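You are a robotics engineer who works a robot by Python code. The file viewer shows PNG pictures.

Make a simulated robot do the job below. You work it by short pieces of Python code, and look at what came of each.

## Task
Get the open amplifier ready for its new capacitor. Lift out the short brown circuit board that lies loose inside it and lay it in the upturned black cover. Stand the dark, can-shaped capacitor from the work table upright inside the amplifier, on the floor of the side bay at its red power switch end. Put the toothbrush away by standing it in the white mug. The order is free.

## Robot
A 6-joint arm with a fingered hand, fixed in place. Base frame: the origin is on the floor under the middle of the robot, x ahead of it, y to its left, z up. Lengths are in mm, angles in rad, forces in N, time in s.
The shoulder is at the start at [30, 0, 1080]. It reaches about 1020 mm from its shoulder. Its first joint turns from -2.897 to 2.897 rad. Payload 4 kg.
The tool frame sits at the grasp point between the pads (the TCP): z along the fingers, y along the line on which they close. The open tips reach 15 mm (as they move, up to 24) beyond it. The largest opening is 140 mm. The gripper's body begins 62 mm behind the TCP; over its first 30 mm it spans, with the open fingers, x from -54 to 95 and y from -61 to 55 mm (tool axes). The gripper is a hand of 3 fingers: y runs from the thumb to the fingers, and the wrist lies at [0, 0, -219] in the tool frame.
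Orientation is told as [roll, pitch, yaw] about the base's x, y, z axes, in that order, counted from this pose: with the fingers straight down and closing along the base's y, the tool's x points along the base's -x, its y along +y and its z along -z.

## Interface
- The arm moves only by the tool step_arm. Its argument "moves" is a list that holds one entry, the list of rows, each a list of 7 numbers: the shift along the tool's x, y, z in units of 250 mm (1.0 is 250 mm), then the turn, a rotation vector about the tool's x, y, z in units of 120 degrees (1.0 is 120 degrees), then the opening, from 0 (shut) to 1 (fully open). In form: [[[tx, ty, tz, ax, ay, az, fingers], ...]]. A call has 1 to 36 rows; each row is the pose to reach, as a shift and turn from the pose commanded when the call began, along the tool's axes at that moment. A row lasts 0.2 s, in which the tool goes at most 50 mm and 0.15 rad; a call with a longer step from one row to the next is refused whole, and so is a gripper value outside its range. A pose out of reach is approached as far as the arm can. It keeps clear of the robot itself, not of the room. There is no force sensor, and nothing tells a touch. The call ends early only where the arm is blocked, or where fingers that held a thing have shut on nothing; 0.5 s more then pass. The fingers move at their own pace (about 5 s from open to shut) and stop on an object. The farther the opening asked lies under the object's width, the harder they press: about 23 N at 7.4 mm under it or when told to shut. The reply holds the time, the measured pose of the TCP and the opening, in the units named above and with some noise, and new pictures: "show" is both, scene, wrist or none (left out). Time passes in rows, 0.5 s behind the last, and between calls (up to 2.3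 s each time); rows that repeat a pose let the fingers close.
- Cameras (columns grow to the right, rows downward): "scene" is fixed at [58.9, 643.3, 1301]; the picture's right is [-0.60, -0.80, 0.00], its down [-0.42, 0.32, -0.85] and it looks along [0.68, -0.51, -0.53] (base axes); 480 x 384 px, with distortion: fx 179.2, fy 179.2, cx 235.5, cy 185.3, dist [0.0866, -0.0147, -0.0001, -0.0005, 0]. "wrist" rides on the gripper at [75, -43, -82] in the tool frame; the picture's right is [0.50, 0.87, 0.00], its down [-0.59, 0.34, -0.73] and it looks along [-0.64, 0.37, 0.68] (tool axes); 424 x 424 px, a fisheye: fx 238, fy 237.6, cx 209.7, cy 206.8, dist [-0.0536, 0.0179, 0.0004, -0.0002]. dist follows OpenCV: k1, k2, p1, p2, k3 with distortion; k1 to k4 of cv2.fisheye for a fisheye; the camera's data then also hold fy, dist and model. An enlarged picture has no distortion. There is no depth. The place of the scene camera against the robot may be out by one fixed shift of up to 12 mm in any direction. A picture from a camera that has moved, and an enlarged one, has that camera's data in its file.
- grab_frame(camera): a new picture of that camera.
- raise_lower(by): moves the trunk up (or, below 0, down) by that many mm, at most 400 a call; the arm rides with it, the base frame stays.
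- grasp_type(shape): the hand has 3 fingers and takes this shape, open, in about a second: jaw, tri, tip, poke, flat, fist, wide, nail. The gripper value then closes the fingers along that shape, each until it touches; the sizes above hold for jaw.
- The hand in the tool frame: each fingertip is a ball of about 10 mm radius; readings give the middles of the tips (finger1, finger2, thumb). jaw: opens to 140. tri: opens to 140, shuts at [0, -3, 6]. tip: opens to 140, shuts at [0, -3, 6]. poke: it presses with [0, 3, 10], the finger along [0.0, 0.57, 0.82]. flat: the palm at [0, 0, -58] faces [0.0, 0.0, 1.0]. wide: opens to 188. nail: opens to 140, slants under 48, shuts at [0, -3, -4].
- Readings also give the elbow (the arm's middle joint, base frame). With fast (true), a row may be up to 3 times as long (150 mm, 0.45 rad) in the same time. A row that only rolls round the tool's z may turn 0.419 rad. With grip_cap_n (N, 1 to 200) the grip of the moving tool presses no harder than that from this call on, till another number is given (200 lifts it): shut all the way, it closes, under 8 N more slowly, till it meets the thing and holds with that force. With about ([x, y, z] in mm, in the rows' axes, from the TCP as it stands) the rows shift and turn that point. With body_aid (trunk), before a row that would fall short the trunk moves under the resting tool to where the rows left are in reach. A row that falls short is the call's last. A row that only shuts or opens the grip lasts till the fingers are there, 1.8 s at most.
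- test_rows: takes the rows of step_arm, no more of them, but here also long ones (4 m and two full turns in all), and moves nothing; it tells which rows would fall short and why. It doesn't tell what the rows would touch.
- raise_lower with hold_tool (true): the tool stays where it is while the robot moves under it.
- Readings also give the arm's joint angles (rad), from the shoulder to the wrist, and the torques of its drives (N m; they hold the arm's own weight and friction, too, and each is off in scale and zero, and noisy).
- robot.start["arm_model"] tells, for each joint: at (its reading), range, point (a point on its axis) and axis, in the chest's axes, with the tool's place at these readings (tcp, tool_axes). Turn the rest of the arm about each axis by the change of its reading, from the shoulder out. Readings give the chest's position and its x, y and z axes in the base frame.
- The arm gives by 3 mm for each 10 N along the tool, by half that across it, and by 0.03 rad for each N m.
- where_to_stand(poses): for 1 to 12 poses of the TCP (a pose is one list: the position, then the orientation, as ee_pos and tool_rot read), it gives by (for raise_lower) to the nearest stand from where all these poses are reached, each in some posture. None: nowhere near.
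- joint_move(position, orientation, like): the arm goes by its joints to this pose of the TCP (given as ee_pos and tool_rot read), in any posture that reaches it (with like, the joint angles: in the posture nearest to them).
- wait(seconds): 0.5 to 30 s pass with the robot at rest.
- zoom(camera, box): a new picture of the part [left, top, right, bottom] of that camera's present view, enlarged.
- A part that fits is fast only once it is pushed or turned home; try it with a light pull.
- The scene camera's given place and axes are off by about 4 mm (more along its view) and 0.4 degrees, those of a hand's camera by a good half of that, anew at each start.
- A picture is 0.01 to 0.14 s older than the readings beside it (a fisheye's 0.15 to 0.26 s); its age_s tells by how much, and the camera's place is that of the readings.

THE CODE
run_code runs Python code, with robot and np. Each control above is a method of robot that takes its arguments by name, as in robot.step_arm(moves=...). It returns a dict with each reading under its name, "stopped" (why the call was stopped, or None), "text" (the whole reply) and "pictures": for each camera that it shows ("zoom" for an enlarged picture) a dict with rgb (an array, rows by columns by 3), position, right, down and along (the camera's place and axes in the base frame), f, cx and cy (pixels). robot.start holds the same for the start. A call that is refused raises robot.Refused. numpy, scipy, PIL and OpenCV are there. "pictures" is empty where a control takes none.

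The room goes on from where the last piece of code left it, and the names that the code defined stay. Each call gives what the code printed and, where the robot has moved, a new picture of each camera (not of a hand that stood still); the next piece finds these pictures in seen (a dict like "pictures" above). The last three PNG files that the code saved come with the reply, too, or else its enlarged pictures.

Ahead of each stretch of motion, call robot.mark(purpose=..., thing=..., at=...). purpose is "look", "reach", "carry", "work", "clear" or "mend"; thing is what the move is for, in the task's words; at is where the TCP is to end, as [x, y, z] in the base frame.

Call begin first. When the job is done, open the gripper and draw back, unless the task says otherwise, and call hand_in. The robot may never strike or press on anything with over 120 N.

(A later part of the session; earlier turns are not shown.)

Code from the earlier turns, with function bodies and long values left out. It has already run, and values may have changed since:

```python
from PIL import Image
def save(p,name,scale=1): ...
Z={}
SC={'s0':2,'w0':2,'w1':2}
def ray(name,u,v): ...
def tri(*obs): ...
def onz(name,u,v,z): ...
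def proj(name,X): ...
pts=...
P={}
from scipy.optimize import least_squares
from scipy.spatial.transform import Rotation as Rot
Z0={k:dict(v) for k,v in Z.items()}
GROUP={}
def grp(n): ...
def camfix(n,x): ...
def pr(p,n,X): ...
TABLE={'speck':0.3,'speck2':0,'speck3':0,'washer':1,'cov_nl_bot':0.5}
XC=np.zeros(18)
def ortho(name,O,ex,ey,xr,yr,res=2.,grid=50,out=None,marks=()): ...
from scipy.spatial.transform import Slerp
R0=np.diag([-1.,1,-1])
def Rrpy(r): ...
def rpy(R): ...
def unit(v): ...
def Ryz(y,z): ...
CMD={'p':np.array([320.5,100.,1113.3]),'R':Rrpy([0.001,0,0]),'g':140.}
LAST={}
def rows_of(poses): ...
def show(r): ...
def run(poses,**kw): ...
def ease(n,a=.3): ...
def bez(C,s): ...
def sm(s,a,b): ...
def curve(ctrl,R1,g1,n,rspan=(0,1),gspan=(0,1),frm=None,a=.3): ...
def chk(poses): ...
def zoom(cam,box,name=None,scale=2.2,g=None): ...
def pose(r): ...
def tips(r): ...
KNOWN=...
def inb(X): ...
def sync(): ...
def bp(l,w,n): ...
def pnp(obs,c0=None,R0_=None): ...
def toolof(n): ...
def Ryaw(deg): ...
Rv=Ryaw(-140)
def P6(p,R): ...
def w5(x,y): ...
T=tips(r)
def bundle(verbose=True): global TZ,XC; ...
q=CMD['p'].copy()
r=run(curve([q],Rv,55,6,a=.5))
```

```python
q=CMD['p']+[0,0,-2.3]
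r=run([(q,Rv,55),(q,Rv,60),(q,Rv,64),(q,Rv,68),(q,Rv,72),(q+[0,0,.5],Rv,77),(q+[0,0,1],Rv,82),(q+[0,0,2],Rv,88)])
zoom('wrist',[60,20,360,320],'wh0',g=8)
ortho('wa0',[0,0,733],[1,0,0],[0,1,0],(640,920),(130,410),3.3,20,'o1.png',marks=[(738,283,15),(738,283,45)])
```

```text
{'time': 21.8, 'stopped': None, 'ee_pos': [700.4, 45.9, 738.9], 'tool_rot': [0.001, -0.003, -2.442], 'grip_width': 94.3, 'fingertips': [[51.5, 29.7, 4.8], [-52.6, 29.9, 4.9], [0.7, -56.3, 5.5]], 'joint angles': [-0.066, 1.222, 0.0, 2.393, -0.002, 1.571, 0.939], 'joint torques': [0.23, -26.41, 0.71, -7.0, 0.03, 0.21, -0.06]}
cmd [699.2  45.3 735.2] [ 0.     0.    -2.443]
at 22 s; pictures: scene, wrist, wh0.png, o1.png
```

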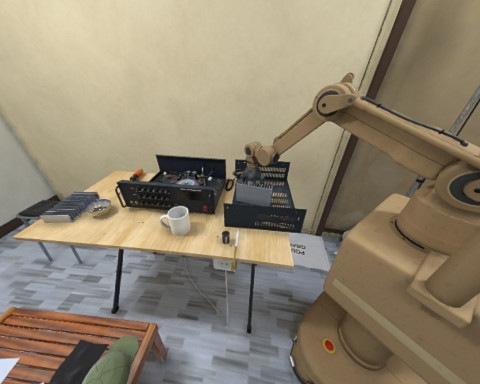

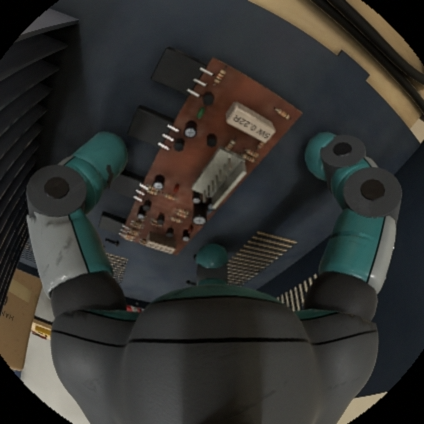

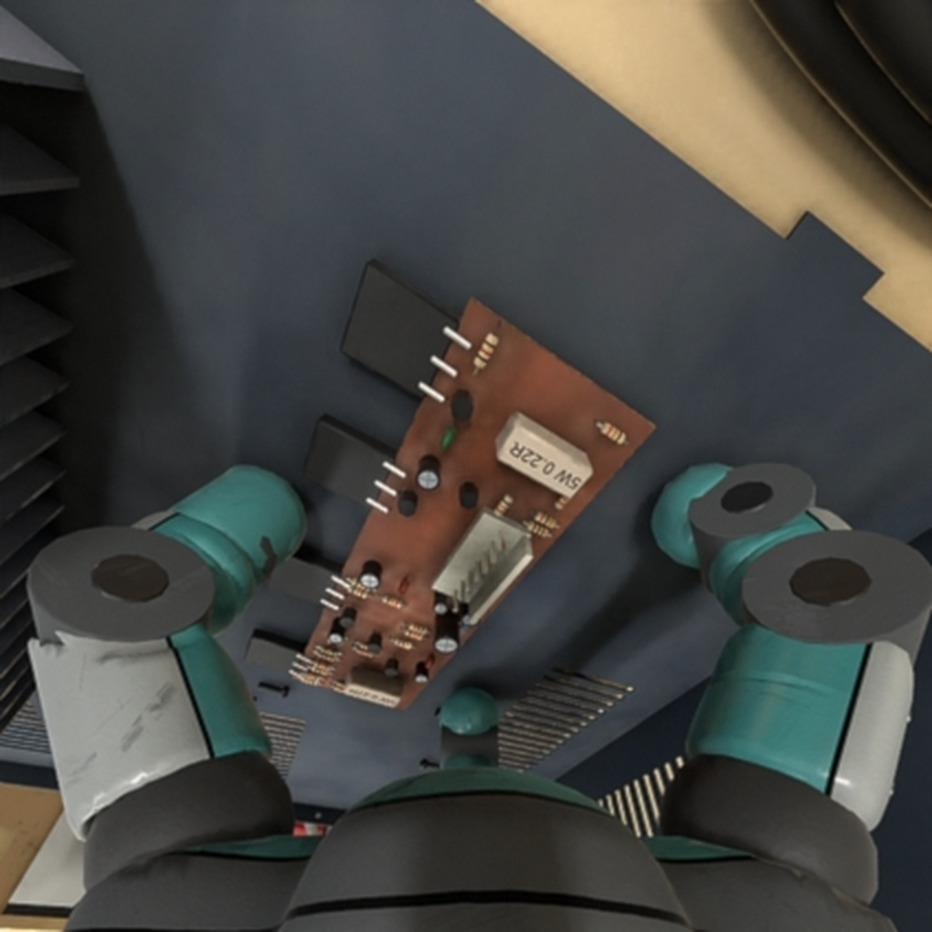

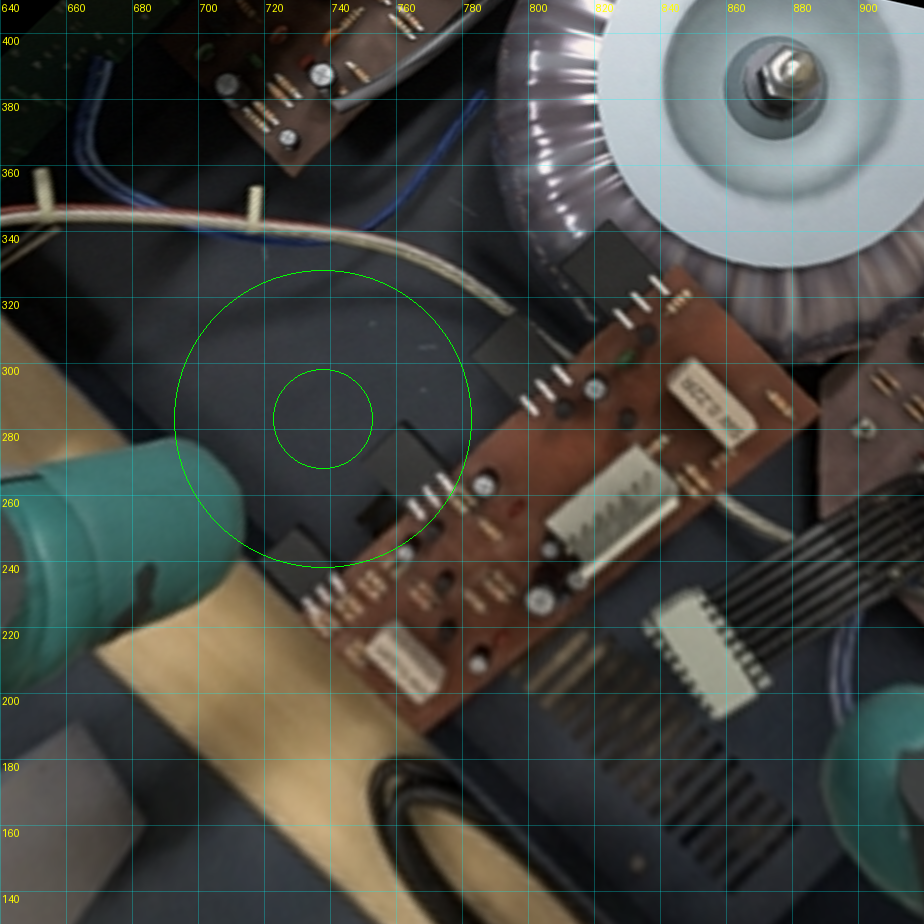

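```python
def poly(wps,rad,R1,g1,n,rspan=(0,1),gspan=(0,1),a=.25,frm=None,prof=None):
    p0,Ra,g0=frm or (CMD['p'],CMD['R'],CMD['g'])
    W=[np.array(p0,float)]+[np.array(w,float) for w in wps]; Q=[W[0]]
    for i in range(1,len(W)-1):
        ri,ro=rad[i-1] if hasattr(rad[i-1],'__len__') else (rad[i-1],)*2
        A_=W[i]+unit(W[i-1]-W[i])*ri; B_=W[i]+unit(W[i+1]-W[i])*ro
        Q+=[bez([A_,W[i],B_],s) for s in np.linspace(0,1,30)]
    Q=np.array(Q+[W[-1]]); L=np.r_[0,np.cumsum(np.linalg.norm(np.diff(Q,axis=0),axis=1)+1e-9)]
    sl=Slerp([0,1],Rot.from_matrix([Ra,R1]))
    return [(np.array([np.interp(s*L[-1],L,Q[:,i]) for i in range(3)]),sl(sm(s,*rspan)).as_matrix(),g0+(g1-g0)*sm(s,*gspan)) for s in (ease(n,a) if prof is None else prof)]
CMD['p']=CMD['p']+[0,0,2.0]   # measured height has read about 2 mm over my tracked aim
cap=np.array([470,380.2,0]); Rc=Ryaw(-140)
p0=CMD['p']
ps=poly([[p0[0],p0[1],915],[cap[0],cap[1],915],[cap[0],cap[1],815]],[(95,110),(50,50)],Rc,62,24,gspan=(.15,.8))
print([p.round().tolist() for p,_,_ in ps]); t=chk(ps)
k=7
robot.mark(purpose='clear',thing='short brown circuit board',at=[float(x) for x in ps[k-1][0].round(0)])
ps1=curve([[p0[0],p0[1],800]],Rc,88,4,a=.3)
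r=run(ps1)
ps=poly([[p0[0],p0[1],915],[cap[0],cap[1],915],[cap[0],cap[1],815]],[(95,110),(50,50)],Rc,62,20,gspan=(.05,.8))
robot.mark(purpose='reach',thing='capacitor',at=[470.,380.,759.])
r=run(ps)
zoom('wrist',[60,0,360,300],'wi0',g=9)
zoom('wrist',[150,70,270,190],'wi1',g=9)
zoom('scene',[180,180,280,280],'si0')
print(toolof('wi0')[0]); print({k:proj('wi1',P[k]).round() for k in ['cap_top','pin1','pin2','washer','chip']})
print({k:proj('wi0',P[k]).round() for k in ['speck','speck2','speck3','washer','chip','tb_end','tb_join','tb_tip']})
```

```text
[[699.0, 45.0, 741.0], [699.0, 45.0, 754.0], [699.0, 45.0, 773.0], [699.0, 45.0, 798.0], [699.0, 45.0, 828.0], [696.0, 50.0, 859.0], [687.0, 63.0, 886.0], [672.0, 85.0, 904.0], [655.0, 110.0, 913.0], [637.0, 136.0, 915.0], [619.0, 162.0, 915.0], [601.0, 189.0, 915.0], [583.0, 215.0, 915.0], [565.0, 241.0, 915.0], [547.0, 268.0, 915.0], [529.0, 294.0, 915.0], [511.0, 320.0, 915.0], [493.0, 346.0, 915.0], [477.0, 370.0, 902.0], [470.0, 380.0, 876.0], [470.0, 380.0, 851.0], [470.0, 380.0, 831.0], [470.0, 380.0, 819.0], [470.0, 380.0, 815.0]]
rows 24 max step 31.9 1.2687491165303427e-16
every row is in reach
fingertips at the last pose, as now bent (base frame): [[529.0, 390.0, 810.0], [449.0, 323.0, 809.0], [433.0, 422.0, 809.0]]
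{'time': 22.5, 'stopped': 'stopped in row 2: the held thing left the tool; the commanded pose is now the measured one', 'ee_pos': [698.8, 44.4, 760.0], 'tool_rot': [0.002, 0.004, -2.442], 'grip_width': 82.0, 'fingertips': [[43.4, 26.0, 6.3], [-43.7, 25.2, 4.9], [0.5, -51.3, 6.4]], 'joint angles': [-0.063, 1.175, 0.0, 2.37, 0.002, 1.569, 0.935], 'joint torques': [-0.33, -27.91, 0.65, -7.48, 0.12, 0.1, -0.04]}
cmd [699.2  45.3 800. ] [ 0.     0.    -2.443]
time: 22.5
ee_pos: [698.8, 44.4, 760.0]
tool_rot: [0.002, 0.004, -2.442]
grip_width: 82.0
shape: jaw
fingertips: [[43.4, 26.0, 6.3], [-43.7, 25.2, 4.9], [0.5, -51.3, 6.4]]
joint angles: [-0.063, 1.175, 0.0, 2.37, 0.002, 1.569, 0.935]
joint torques: [-0.33, -27.91, 0.65, -7.48, 0.12, 0.1, -0.04]
elbow: [364.1, 18.8, 1220.7]
joints allow a turn about the tool's z of: [1.92, -3.84]
trunk travel left (down, up): [-80.0, 510.0]
chest position: [0.4, 0.3, 1079.6]
chest axes: [[1.0, -0.0001, -0.0003], [0.0001, 1.0, -0.0001], [0.0003, 0.0001, 1.0]]
stopped in row 2: the held thing left the tool; the commanded pose is now the measured one
{'time': 26.9, 'stopped': None, 'ee_pos': [470.6, 374.6, 775.5], 'tool_rot': [0.002, 0.004, -2.442], 'grip_width': 61.7, 'fingertips': [[36.3, 21.3, 5.5], [-35.9, 19.9, 5.8], [0.1, -42.4, 5.7]], 'joint angles': [-0.705, 0.984, 0.0, 2.595, 0.0, 1.567, 1.578], 'joint torques': [-0.73, -24.61, 0.59, -6.44, 0.07, 0.06, -0.02]}
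cmd [470.  380.2 815. ] [ 0.     0.    -2.443]
[470.02207759 374.36955764 774.81287518]
{'cap_top': array([467., 922.]), 'pin1': array([521., 944.]), 'pin2': array([417., 992.]), 'washer': array([237., 717.]), 'chip': array([853., 355.])}
{'speck': array([662., 232.]), 'speck2': array([310., 706.]), 'speck3': array([333., 565.]), 'washer': array([407., 609.]), 'chip': array([564., 517.]), 'tb_end': array([545., 699.]), 'tb_join': array([378., 648.]), 'tb_tip': array([117., 560.])}
at 27 s; pictures: scene, wrist, wi0.png, wi1.png, si0.png
```

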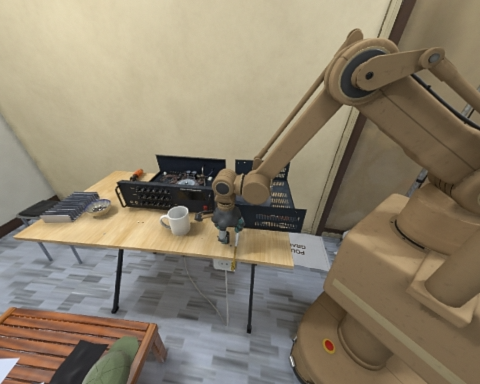

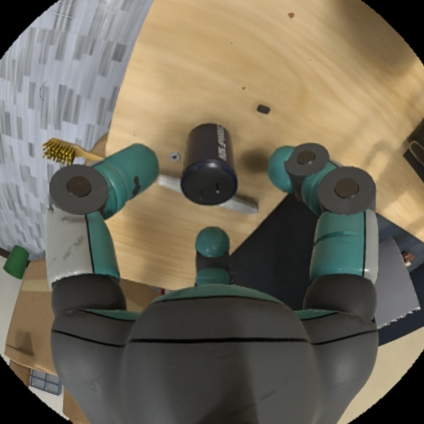

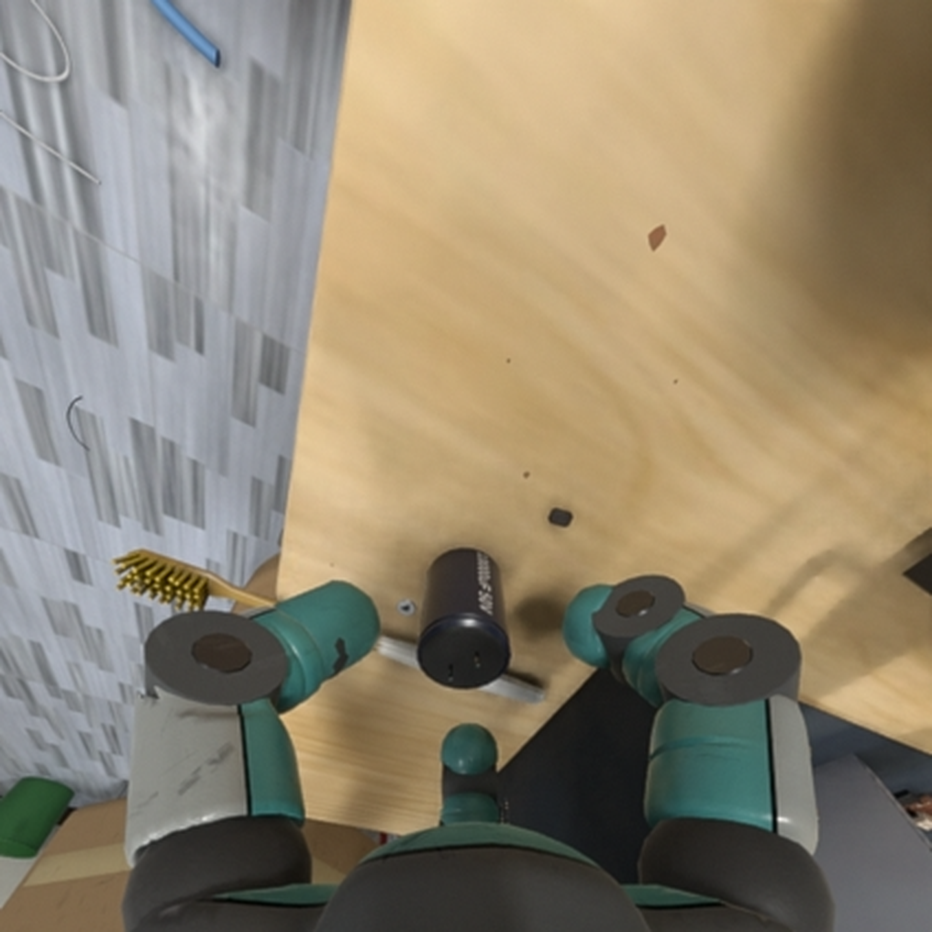

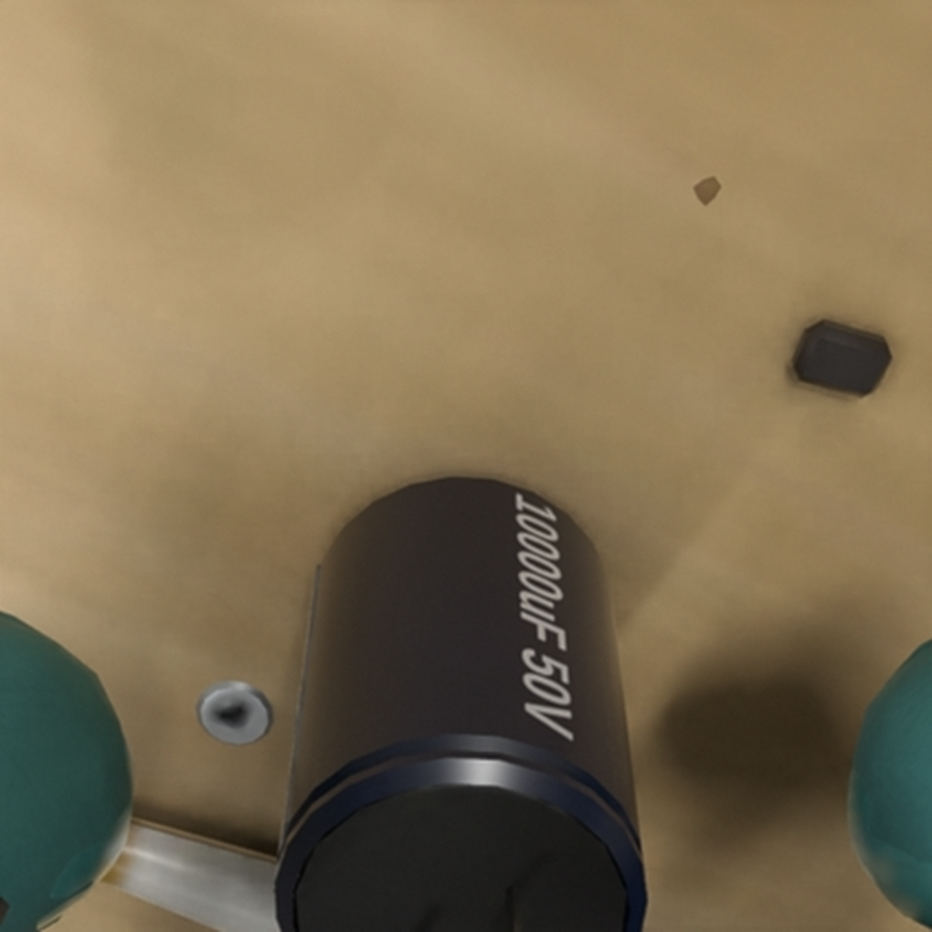

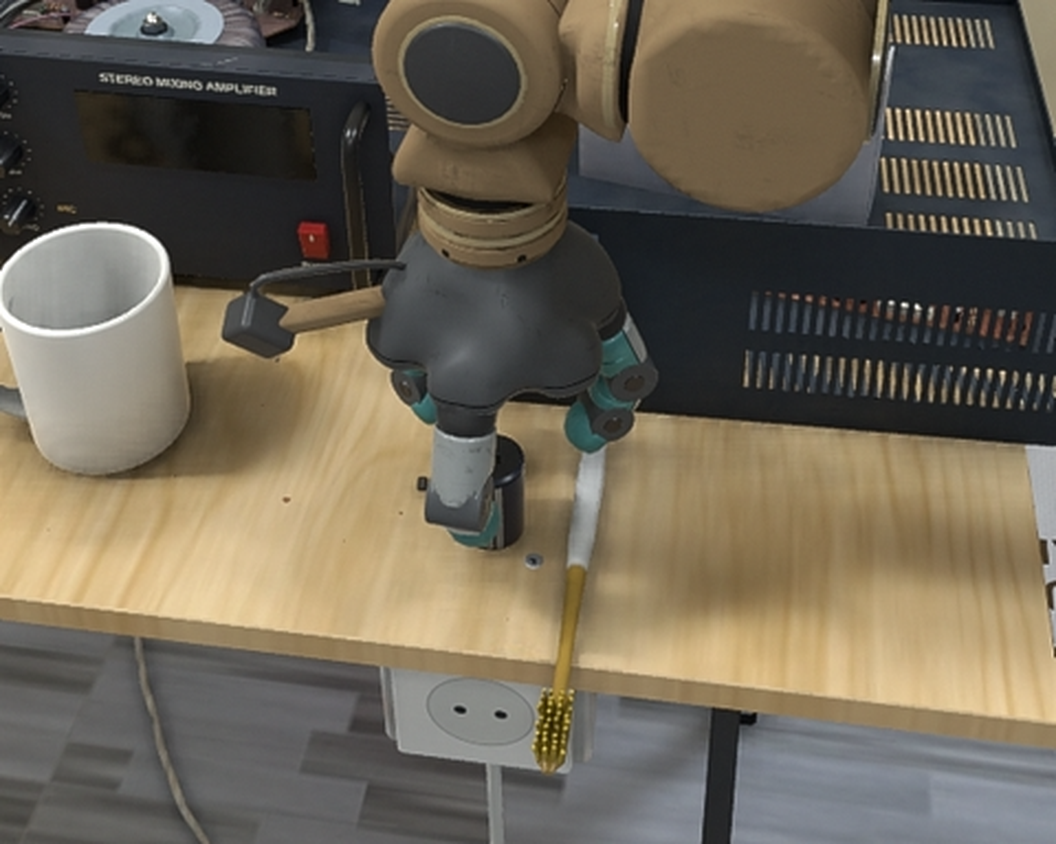

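```python
class Stopped(Exception): pass
def run(poses,**kw):
    r=robot.step_arm(moves=[rows_of(poses)],**kw); LAST['r']=r
    p,R,g=poses[-1]; CMD.update(p=np.array(p,float),R=R,g=g)
    show(r); print('cmd',CMD['p'].round(1),rpy(R).round(3))
    if r['stopped']:
        CMD['p'],CMD['R']=pose(r); raise Stopped(r['stopped'])
    return r
CMD['p'],CMD['R']=pose(r)
a=zoom('scene',[210,150,320,240],'sj5')
b=Z0['s5']['rgb']
d=np.abs(a['rgb'].astype(float)-b.astype(float)).mean(2)
Image.fromarray(np.clip(d*4,0,255).astype(np.uint8)).resize((960,768)).save('d.png')
zoom('wrist',[130,90,290,250],'wi2',g=9)
print({k:proj('wi2',P[k]).round() for k in ['cap_top','pin1','pin2','washer','chip','tb_end']})
```

```text
{'cap_top': array([467., 599.]), 'pin1': array([509., 616.]), 'pin2': array([428., 654.]), 'washer': array([287., 438.]), 'chip': array([769., 155.]), 'tb_end': array([711., 717.])}
at 27 s; pictures: sj5.png, d.png, wi2.png
```

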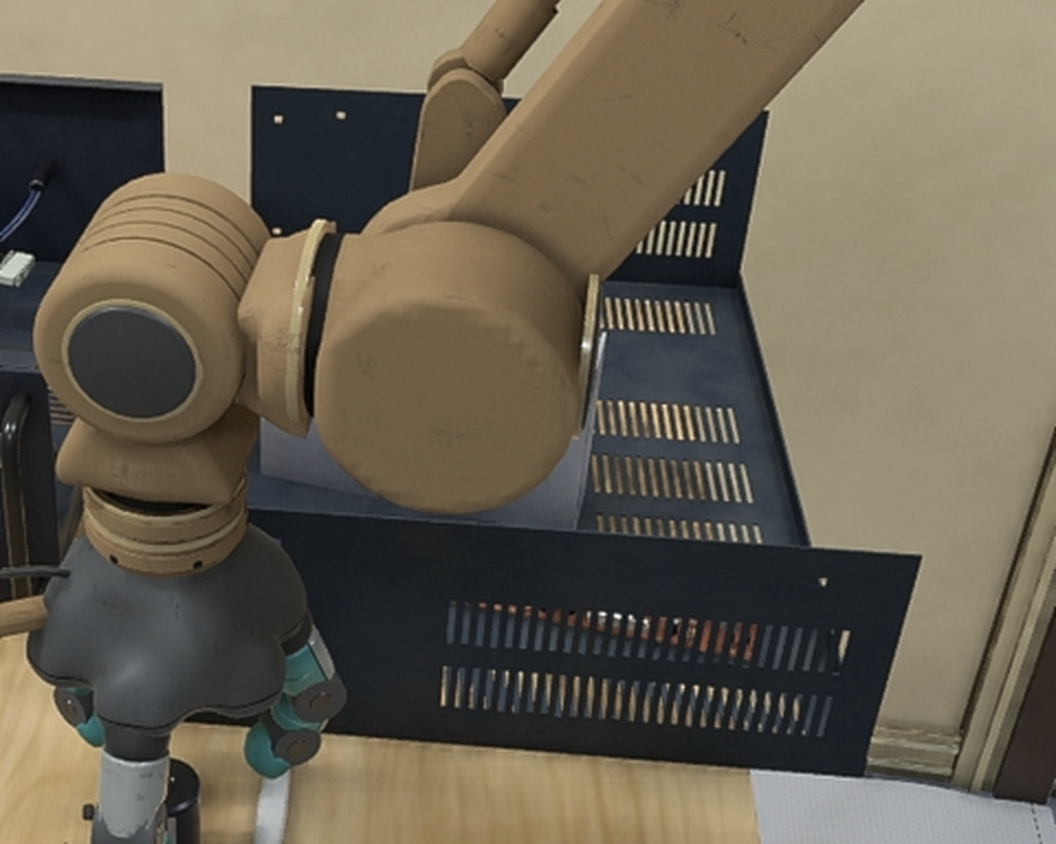

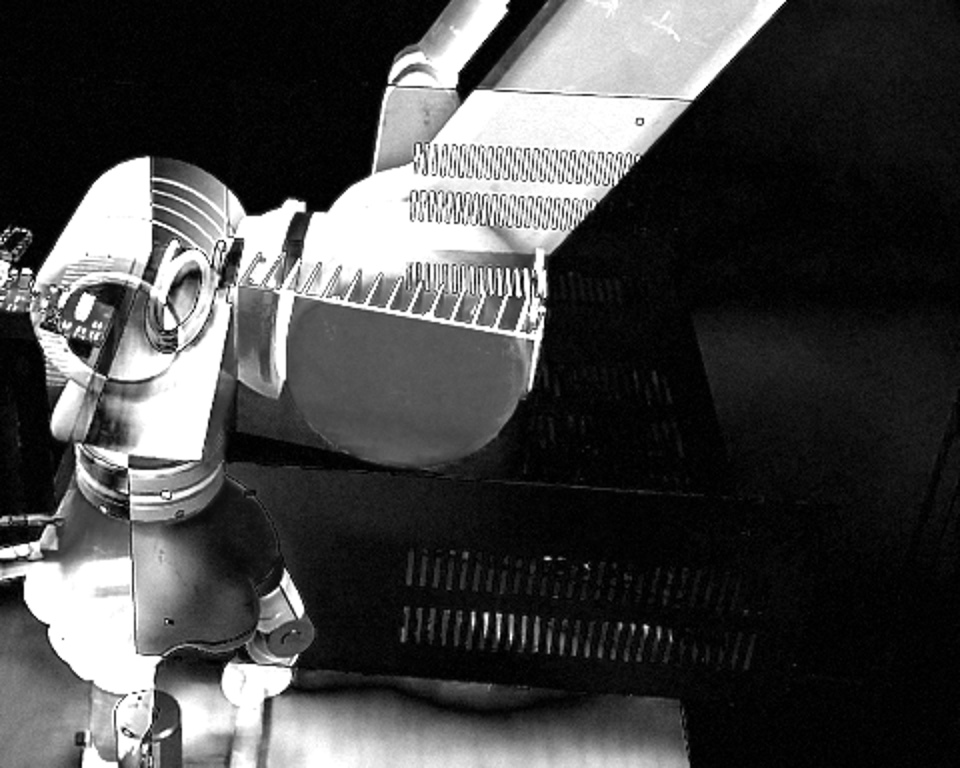

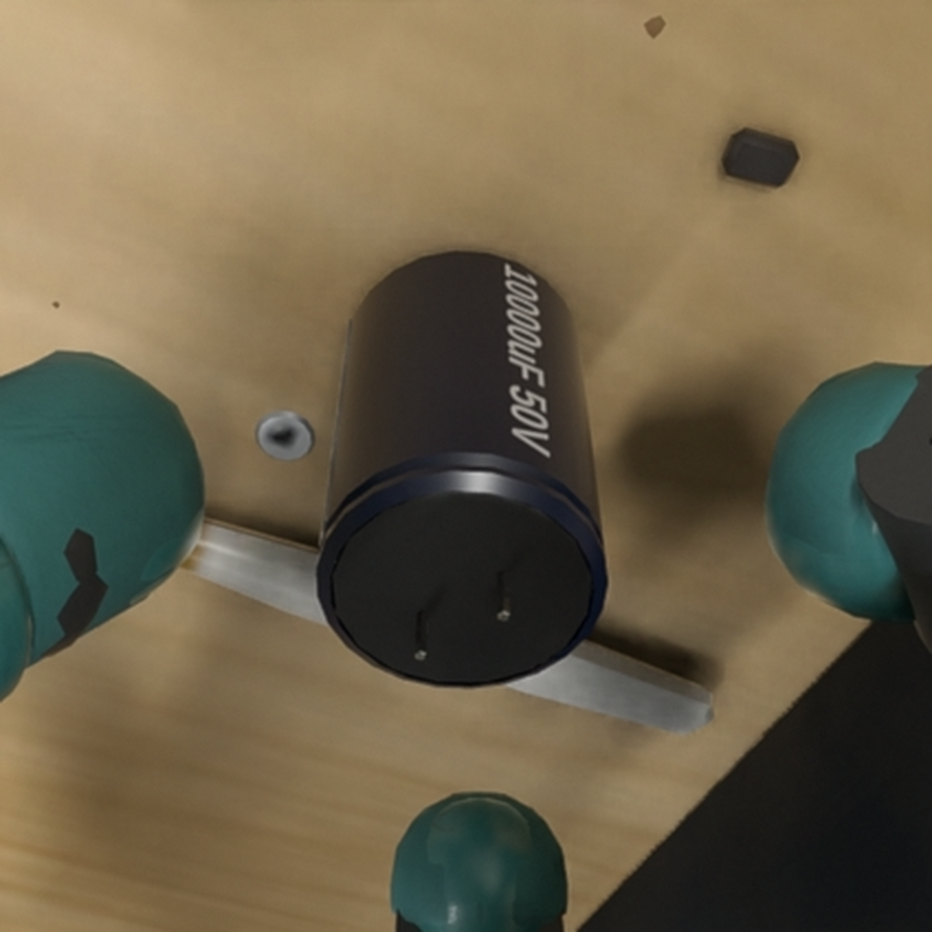

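```python
pts['pin1'].append(('wi2',503,615)); pts['pin2'].append(('wi2',420,655)); pts['washer'].append(('wi2',285,436)); pts['speck3'].append(('wi2',56,304)); pts['chip'].append(('wi2',762,160)); pts['speck'].append(('wi0',657,237)); pts['cap_top'].append(('wi2',462,594))
pts['tb_end'].append(('wi2',713,714))
bundle(['pin1','pin2','cap_top','washer','speck','speck3','chip','tb_end','tb_join','tb_tip','mugrim','fl1','fl2','amp_fr_bot','tab1'])
```

```text
washer [442.4 376.5 720.8] [('s2', 0.6), ('w3', 1.1), ('wi2', 0.5)]
speck [541.3 448.9 720.5] [('s2', 0.9), ('w3', 0.4), ('wi0', 0.5)]
speck3 [424.1 403.8 720.4] [('s2', 0.7), ('w3', 0.9), ('wi2', 0.1)]
chip [509.9 392.9 722.2] [('s2', 1.4), ('w3', 0.6), ('wi2', 0.3)]
cap_top [469.8 380.  766. ] [('s2', 1.5), ('w3', 0.4), ('wi2', 0.4)]
pin1 [474.5 381.3 772.1] [('s2', 1.2), ('w3', 1.4), ('wi2', 0.1)]
pin2 [464.9 378.9 772.1] [('s2', 1.0), ('w3', 0.8), ('wi2', 0.3)]
tb_end [486.6 305.2 725. ] [('s2', 1.2), ('w3', 3.7), ('wi2', 1.3)]
tb_join [423.4 365.6 726.6] [('s2', 1.9), ('w3', 1.7)]
tb_tip [353.3 434.3 725. ] [('s2', 2.7), ('w3', 2.7)]
mugrim [638.9 494.3 813.9] [('s3', 0.0), ('w4', 0.0)]
amp_fr_bot [623.3 335.5 730.7] [('s3', 0.7), ('w4', 0.5)]
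fl1 [768.3 291.9 732.5] [('w2', 1.2), ('wa1', 0.8)]
fl2 [752.7 311.6 733. ] [('w2', 0.7), ('wa1', 1.2), ('wc1', 0.8)]
tab1 [779.1 102.4 720.9] [('sf2', 1.0), ('w5', 0.7), ('wf1', 0.5), ('wg0', 0.6)]
cam [ 2.2253  2.3283 -3.8785 -0.0097  0.0044 -0.0028 -1.4095 -1.7319 -1.7565 -0.003  -0.0018 -0.005 ] table 720.2 +- 1.3
[[-0.3, -0.3, -0.3], [0.6, -0.1, 0.6], [0.0, 0.0, -0.0], [-0.5, 0.1, -0.2], [-0.0, 0.0, 0.0], [-0.0, 0.0, 0.0], [0.3, -0.3, -0.1], [-0.8, 0.2, -0.3], [0.0, 0.0, -0.0], [0.2, 0.0, 0.2]]
at 27 s; pictures: none, as the robot has not moved
```

```python
q=np.array([469.8,380.2,758.5])
ps=curve([[469.8,380.2,770],q],Rc,46,5)+[(q,Rc,20)]
r=run(ps,grip_cap_n=10); print(tips(r).round(1))
zoom('wrist',[130,100,290,260],'wk2',g=10)
zoom('scene',[200,205,260,253],'sk0')
print(toolof('wk2')[0]);print({k:proj('wk2',P[k]).round() for k in ['cap_top','pin1','pin2','washer','chip']})
```

```text
{'time': 29.3, 'stopped': None, 'ee_pos': [470.5, 383.9, 759.3], 'tool_rot': [0.002, 0.004, -2.442], 'grip_width': 29.4, 'fingertips': [[19.5, 12.0, 3.4], [-19.3, 11.1, 3.5], [0.9, -22.3, 3.9]], 'joint angles': [-0.717, 1.031, 0.0, 2.606, 0.0, 1.567, 1.59], 'joint torques': [-0.6, -25.0, 0.63, -6.2, 0.04, 0.09, 0.0]}
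cmd [469.8 380.2 758.5] [ 0.     0.    -2.443]
[[493.2 387.3 756. ]
 [462.9 363.  755.7]
 [456.8 401.5 755.4]]
[471.0959139  384.94940176 759.1009986 ]
{'cap_top': array([490., 719.]), 'pin1': array([533., 751.]), 'pin2': array([446., 786.]), 'washer': array([298., 510.]), 'chip': array([799., 251.])}
at 29 s; pictures: scene, wrist, wk2.png, sk0.png
```

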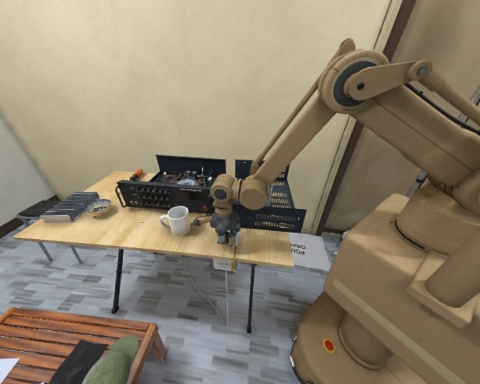

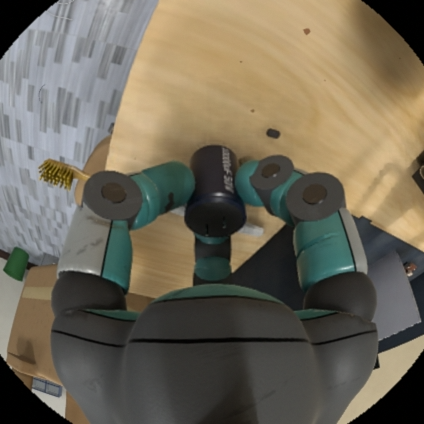

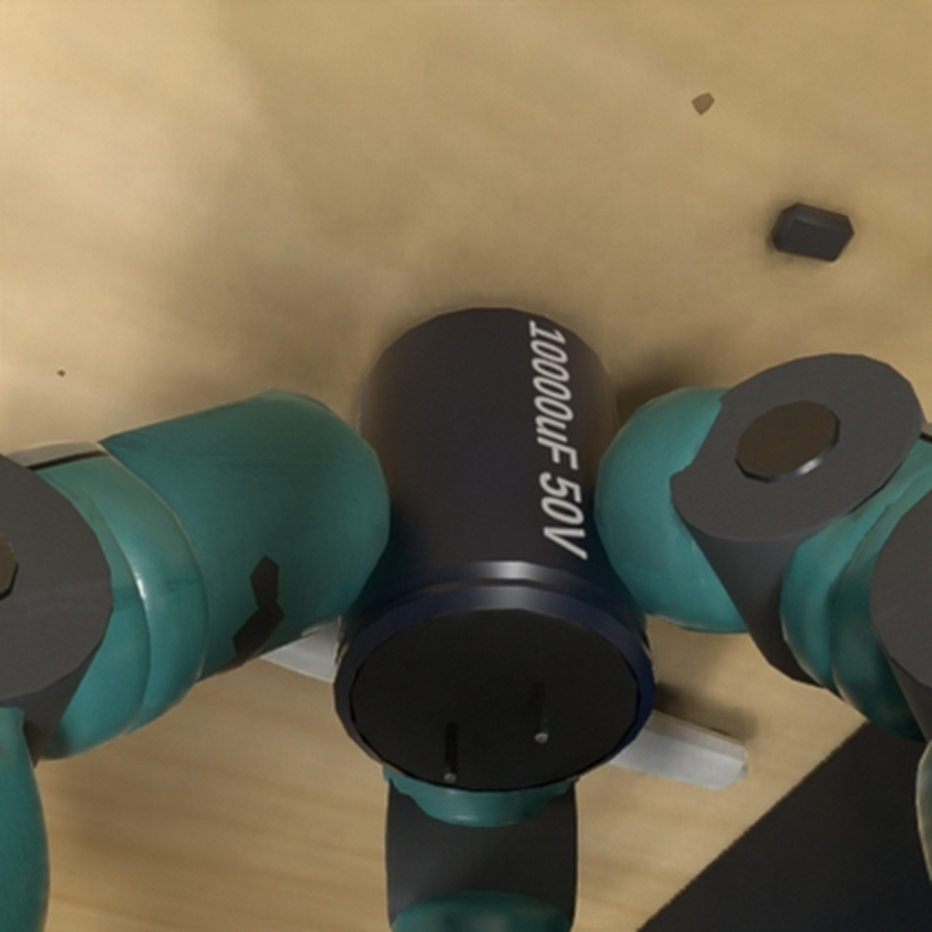

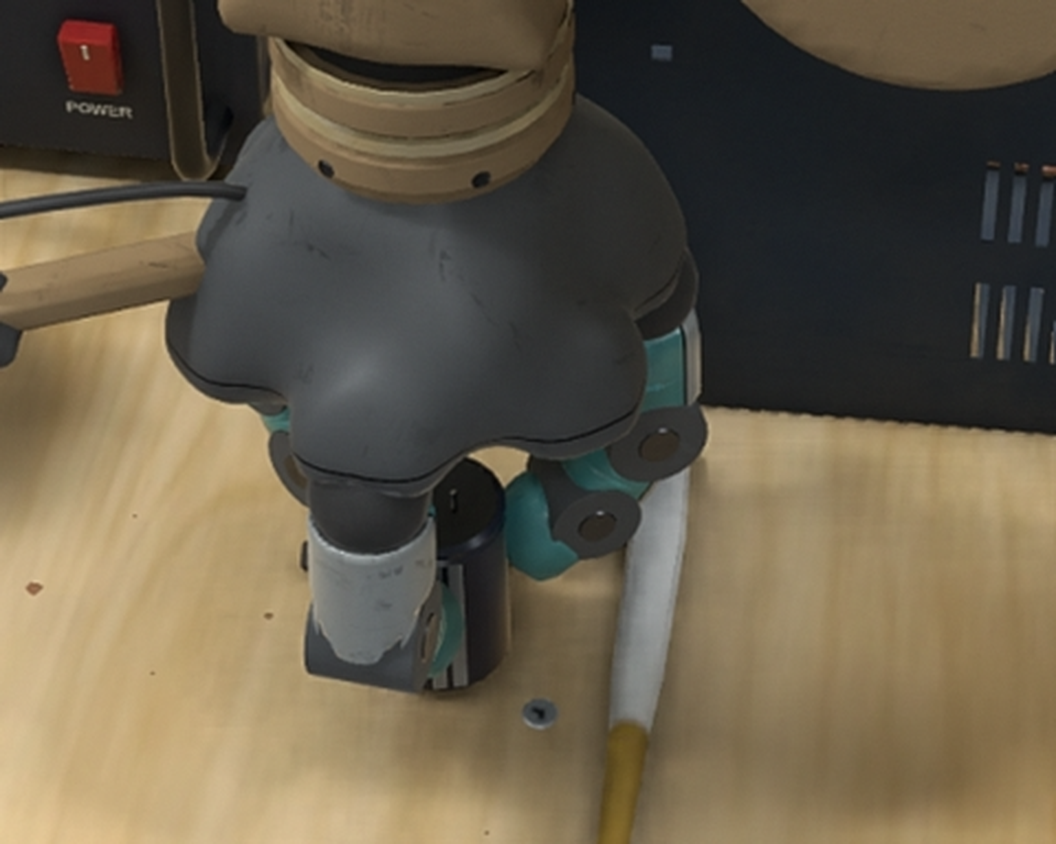

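```python
zg=759.2
CMD['p']=CMD['p']+[.8,3,.7]
p0=CMD['p']; tgt=np.array([741,284,0.]); Rp=Rrpy([0,0,np.radians(-5)])@R0.T@CMD['R']
ps=poly([[p0[0],p0[1],935],[tgt[0],tgt[1],935],[tgt[0],tgt[1],800]],[(70,50),(60,50)],Rp,20,22)
t=chk(ps+[(tgt+[0,0,768],Rp,20)])
assert 'every row' in t['text']
robot.mark(purpose='carry',thing='capacitor',at=[741.,284.,772.])
r=run(ps)
zoom('wrist',[60,0,360,300],'wl0',g=11)
zoom('wrist',[130,100,290,260],'wl2',g=11)
zoom('scene',[180,150,250,206],'sl0')
print(toolof('wl2')[0]);print({k:proj('wl2',P[k]).round() for k in ['fl1','fl2','fl3']})
```

```text
rows 23 max step 32.0 0.004840962992519552
every row is in reach
fingertips at the last pose, as now bent (base frame): [[763.0, 286.0, 762.0], [729.0, 264.0, 762.0], [727.0, 302.0, 762.0]]
{'time': 34.2, 'stopped': None, 'ee_pos': [740.7, 281.8, 797.8], 'tool_rot': [-0.005, -0.001, -2.526], 'grip_width': 29.4, 'fingertips': [[19.5, 12.0, 3.4], [-19.3, 11.1, 3.5], [0.9, -22.3, 3.9]], 'joint angles': [-0.377, 1.372, 0.0, 1.983, 0.005, 1.573, 1.333], 'joint torques': [-0.62, -31.28, 0.58, -10.4, 0.08, 0.15, -0.05]}
cmd [741. 284. 800.] [ 0.     0.    -2.531]
[741.09370108 281.2295492  798.36835312]
{'fl1': array([652., 126.]), 'fl2': array([471.,  31.]), 'fl3': array([625.,  23.])}
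at 34 s; pictures: scene, wrist, wl0.png, wl2.png, sl0.png
```

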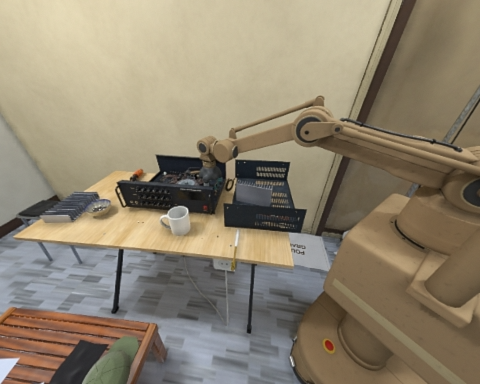

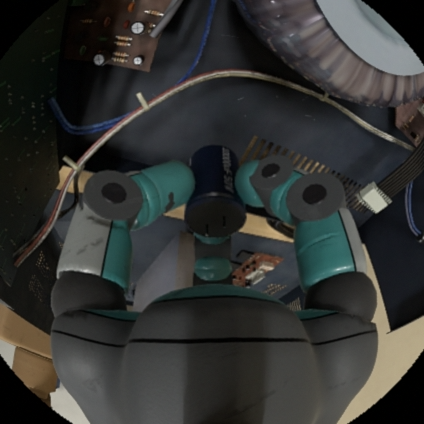

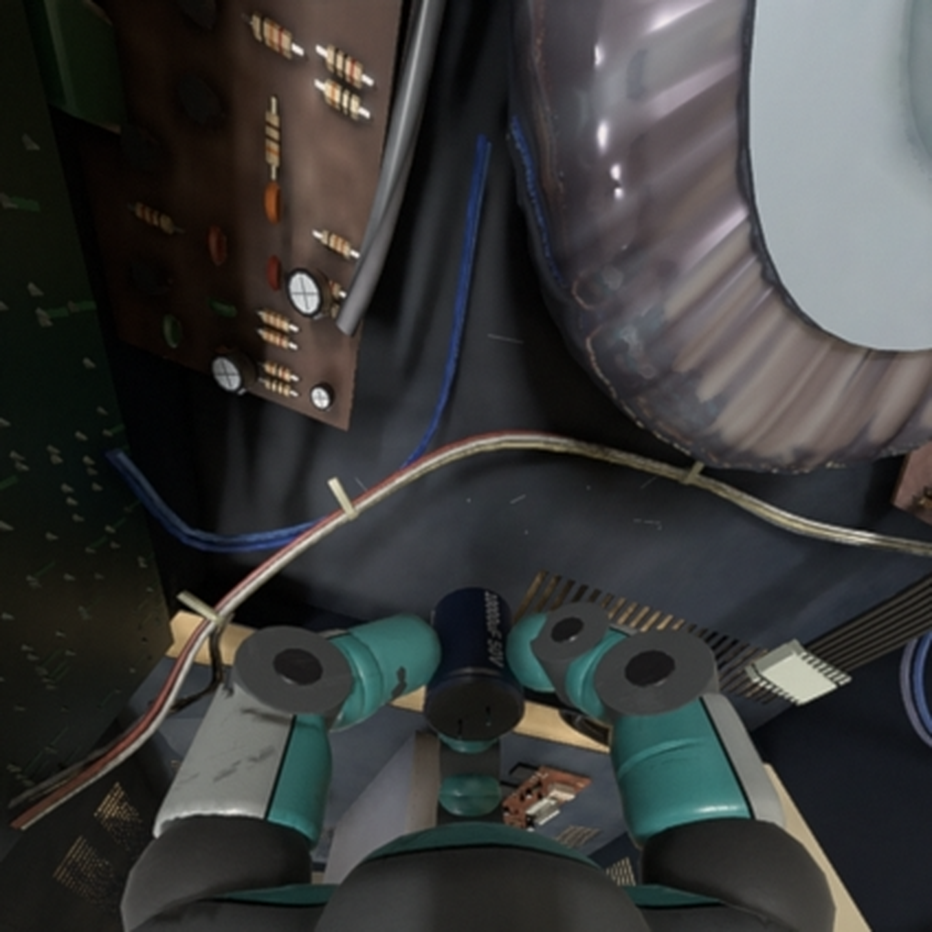

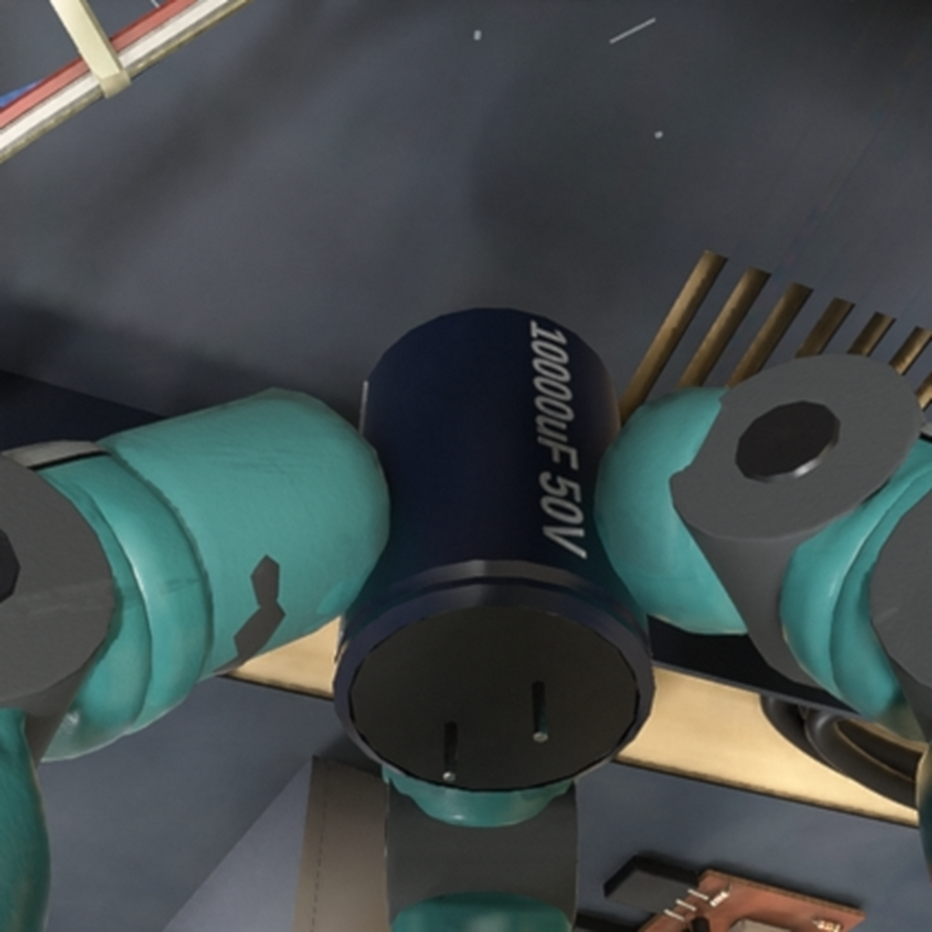

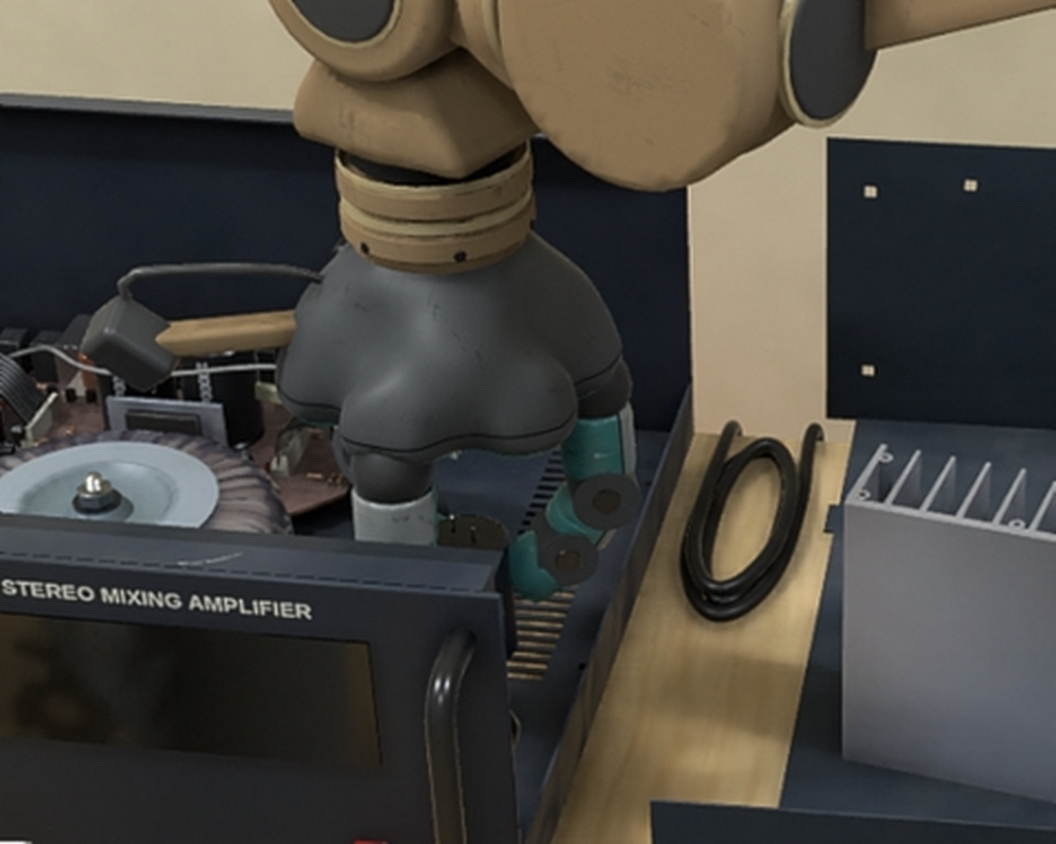

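```python
pts['fl1'].append(('wl2',658,134)); pts['fl2'].append(('wl2',477,35)); pts['fl3'].append(('wl2',633,30))
pts['speck3'].append(('wk2',61,373)); pts['chip'].append(('wk2',814,235))
bundle(['fl1','fl2','fl3','cap_top','pin1','pin2'])
# cylinder fit from silhouettes: rays tangent to the side
def cylfit(n,side,bot,pins,x0,fixR=None,fixH=None):
    def f(x):
        c=x[:3]; a=unit([x[3],x[4],1]); R=fixR or x[5]; H=fixH or x[6]; rr=[]
        for u,v in side:
            o,d=ray(n,u,v); m=unit(np.cross(d,a)); rr.append(abs((c-o)@m)-R)
        for u,v in bot:
            o,d=ray(n,u,v); X=o+d*((c-o)@a)/(d@a); rr.append(np.linalg.norm(X-c)-R)
        Xs=[]
        for u,v in pins:
            o,d=ray(n,u,v); Xs.append(o+d*((c+a*H-o)@a)/(d@a))
        rr+=list((Xs[0]+Xs[1])/2-c-a*H)
        if not fixR: rr+=[x[3]*1e3,x[4]*1e3,x[2]-TZ-1]
        return rr
    s=least_squares(f,x0); print(s.x.round(3),np.round(s.fun,2)); return s.x
x=cylfit('wi2',[(345,350),(330,480),(580,350),(597,480)],[(462,251),(400,269),(525,266),(366,298),(563,302)],[(503,615),(420,655)],[470,380,721,0,0,14,51])
x2=cylfit('wl2',[(362,390),(340,625),(619,405),(648,625)],[(490,307),(420,323),(560,324),(382,353),(600,359)],[(541,737),(449,777)],[741,282,760,0,0,14,51],x[5],x[6])
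ortho('wl0',[0,0,732.5],[1,0,0],[0,1,0],(640,860),(190,410),4,20,'o1.png',marks=[(741,282,14)])
```

```text
cap_top [470.3 380.2 766. ] [('s2', 1.5), ('w3', 0.4), ('wi2', 0.4)]
pin1 [475.1 381.5 772.1] [('s2', 1.2), ('w3', 1.4), ('wi2', 0.2)]
pin2 [465.4 379.1 772.1] [('s2', 1.1), ('w3', 0.9), ('wi2', 0.4)]
fl1 [768.4 291.6 732.9] [('w2', 1.7), ('wa1', 0.9), ('wl2', 0.5)]
fl2 [752.9 311.4 733. ] [('w2', 0.6), ('wa1', 0.8), ('wc1', 1.2), ('wl2', 0.4)]
fl3 [769.6 304.5 733. ] [('w2', 0.7), ('wa1', 0.2), ('wl2', 0.4)]
cam [ 3.262   3.2156 -3.6447 -0.01    0.0058 -0.0017 -1.3861 -1.7198 -1.4429 -0.0032 -0.0023 -0.0039] table 720.2 +- 1.3
[[-0.3, -0.3, -0.2], [0.7, -0.1, 0.8], [-0.0, 0.0, 0.0], [-0.3, -0.1, 0.0], [0.0, -0.0, 0.0], [-0.0, -0.0, 0.0], [0.3, -0.3, -0.1], [-0.8, 0.2, -0.2], [0.0, -0.0, 0.0], [0.8, 0.5, 0.5], [-0.8, -1.1, -0.4], [-0.2, 0.6, -0.3]]
[470.002 379.591 721.176   0.     -0.     15.12   50.132] [ 0.15 -0.1  -0.1   0.14  0.07 -0.12  0.12 -0.04 -0.11 -0.05  0.02  0.    0.   -0.    0.  ]
[741.267 281.784 763.779   0.013   0.004  14.     51.   ] [ 0.05 -0.13  0.21  0.01 -0.06  0.06 -0.07  0.1  -0.07 -0.06  0.05  0.  ]
at 34 s; pictures: o1.png
```

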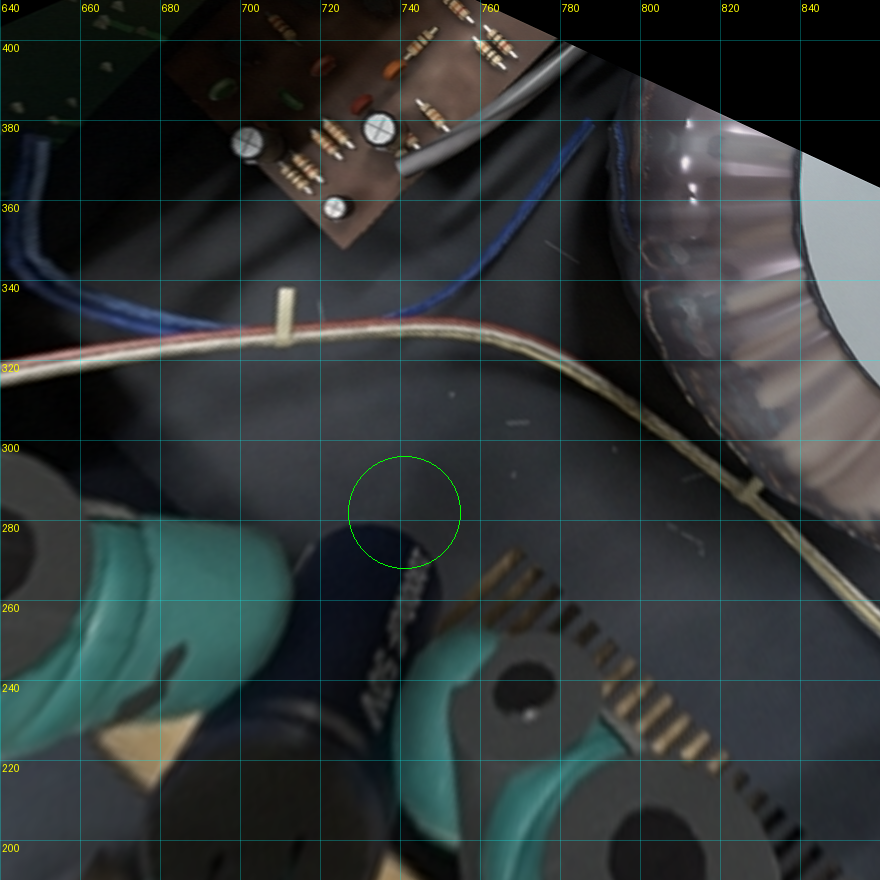

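```python
print(tri(('wa0',237,402),('wl0',350,513)),tri(('wa0',112,440),('wl0',218,619)))
q=CMD['p']+[0.5,-1,-30.3]
ps=curve([q],CMD['R'],20,6,a=.5); t=chk(ps); assert 'every row' in t['text']
r=run(ps)
zoom('wrist',[130,100,290,260],'wm2',g=12)
print(toolof('wm2')[0]);print({k:proj('wm2',P[k]).round() for k in ['fl1','fl2','fl3']})
```

```text
(array([729.6, 336.5, 775.2]), [0.0, 0.0]) (array([690.2, 334.2, 797.4]), [0.6, 0.6])
rows 6 max step 7.6 1.1919092783319557e-16
every row is in reach
fingertips at the last pose, as now bent (base frame): [[763.0, 285.0, 764.0], [730.0, 263.0, 764.0], [727.0, 301.0, 764.0]]
{'time': 35.7, 'stopped': None, 'ee_pos': [740.7, 282.8, 770.3], 'tool_rot': [-0.005, -0.001, -2.528], 'grip_width': 29.4, 'fingertips': [[19.5, 12.0, 3.4], [-19.3, 11.1, 3.5], [0.9, -22.3, 3.9]], 'joint angles': [-0.377, 1.429, 0.0, 2.007, 0.005, 1.573, 1.333], 'joint torques': [-1.08, -31.51, 0.56, -9.45, 0.15, -0.02, 0.0]}
cmd [741.5 283.  769.7] [ 0.     0.    -2.531]
[741.12030977 282.14678269 770.12245137]
{'fl1': array([680., 254.]), 'fl2': array([473., 150.]), 'fl3': array([653., 144.])}
at 36 s; pictures: scene, wrist, wm2.png
```

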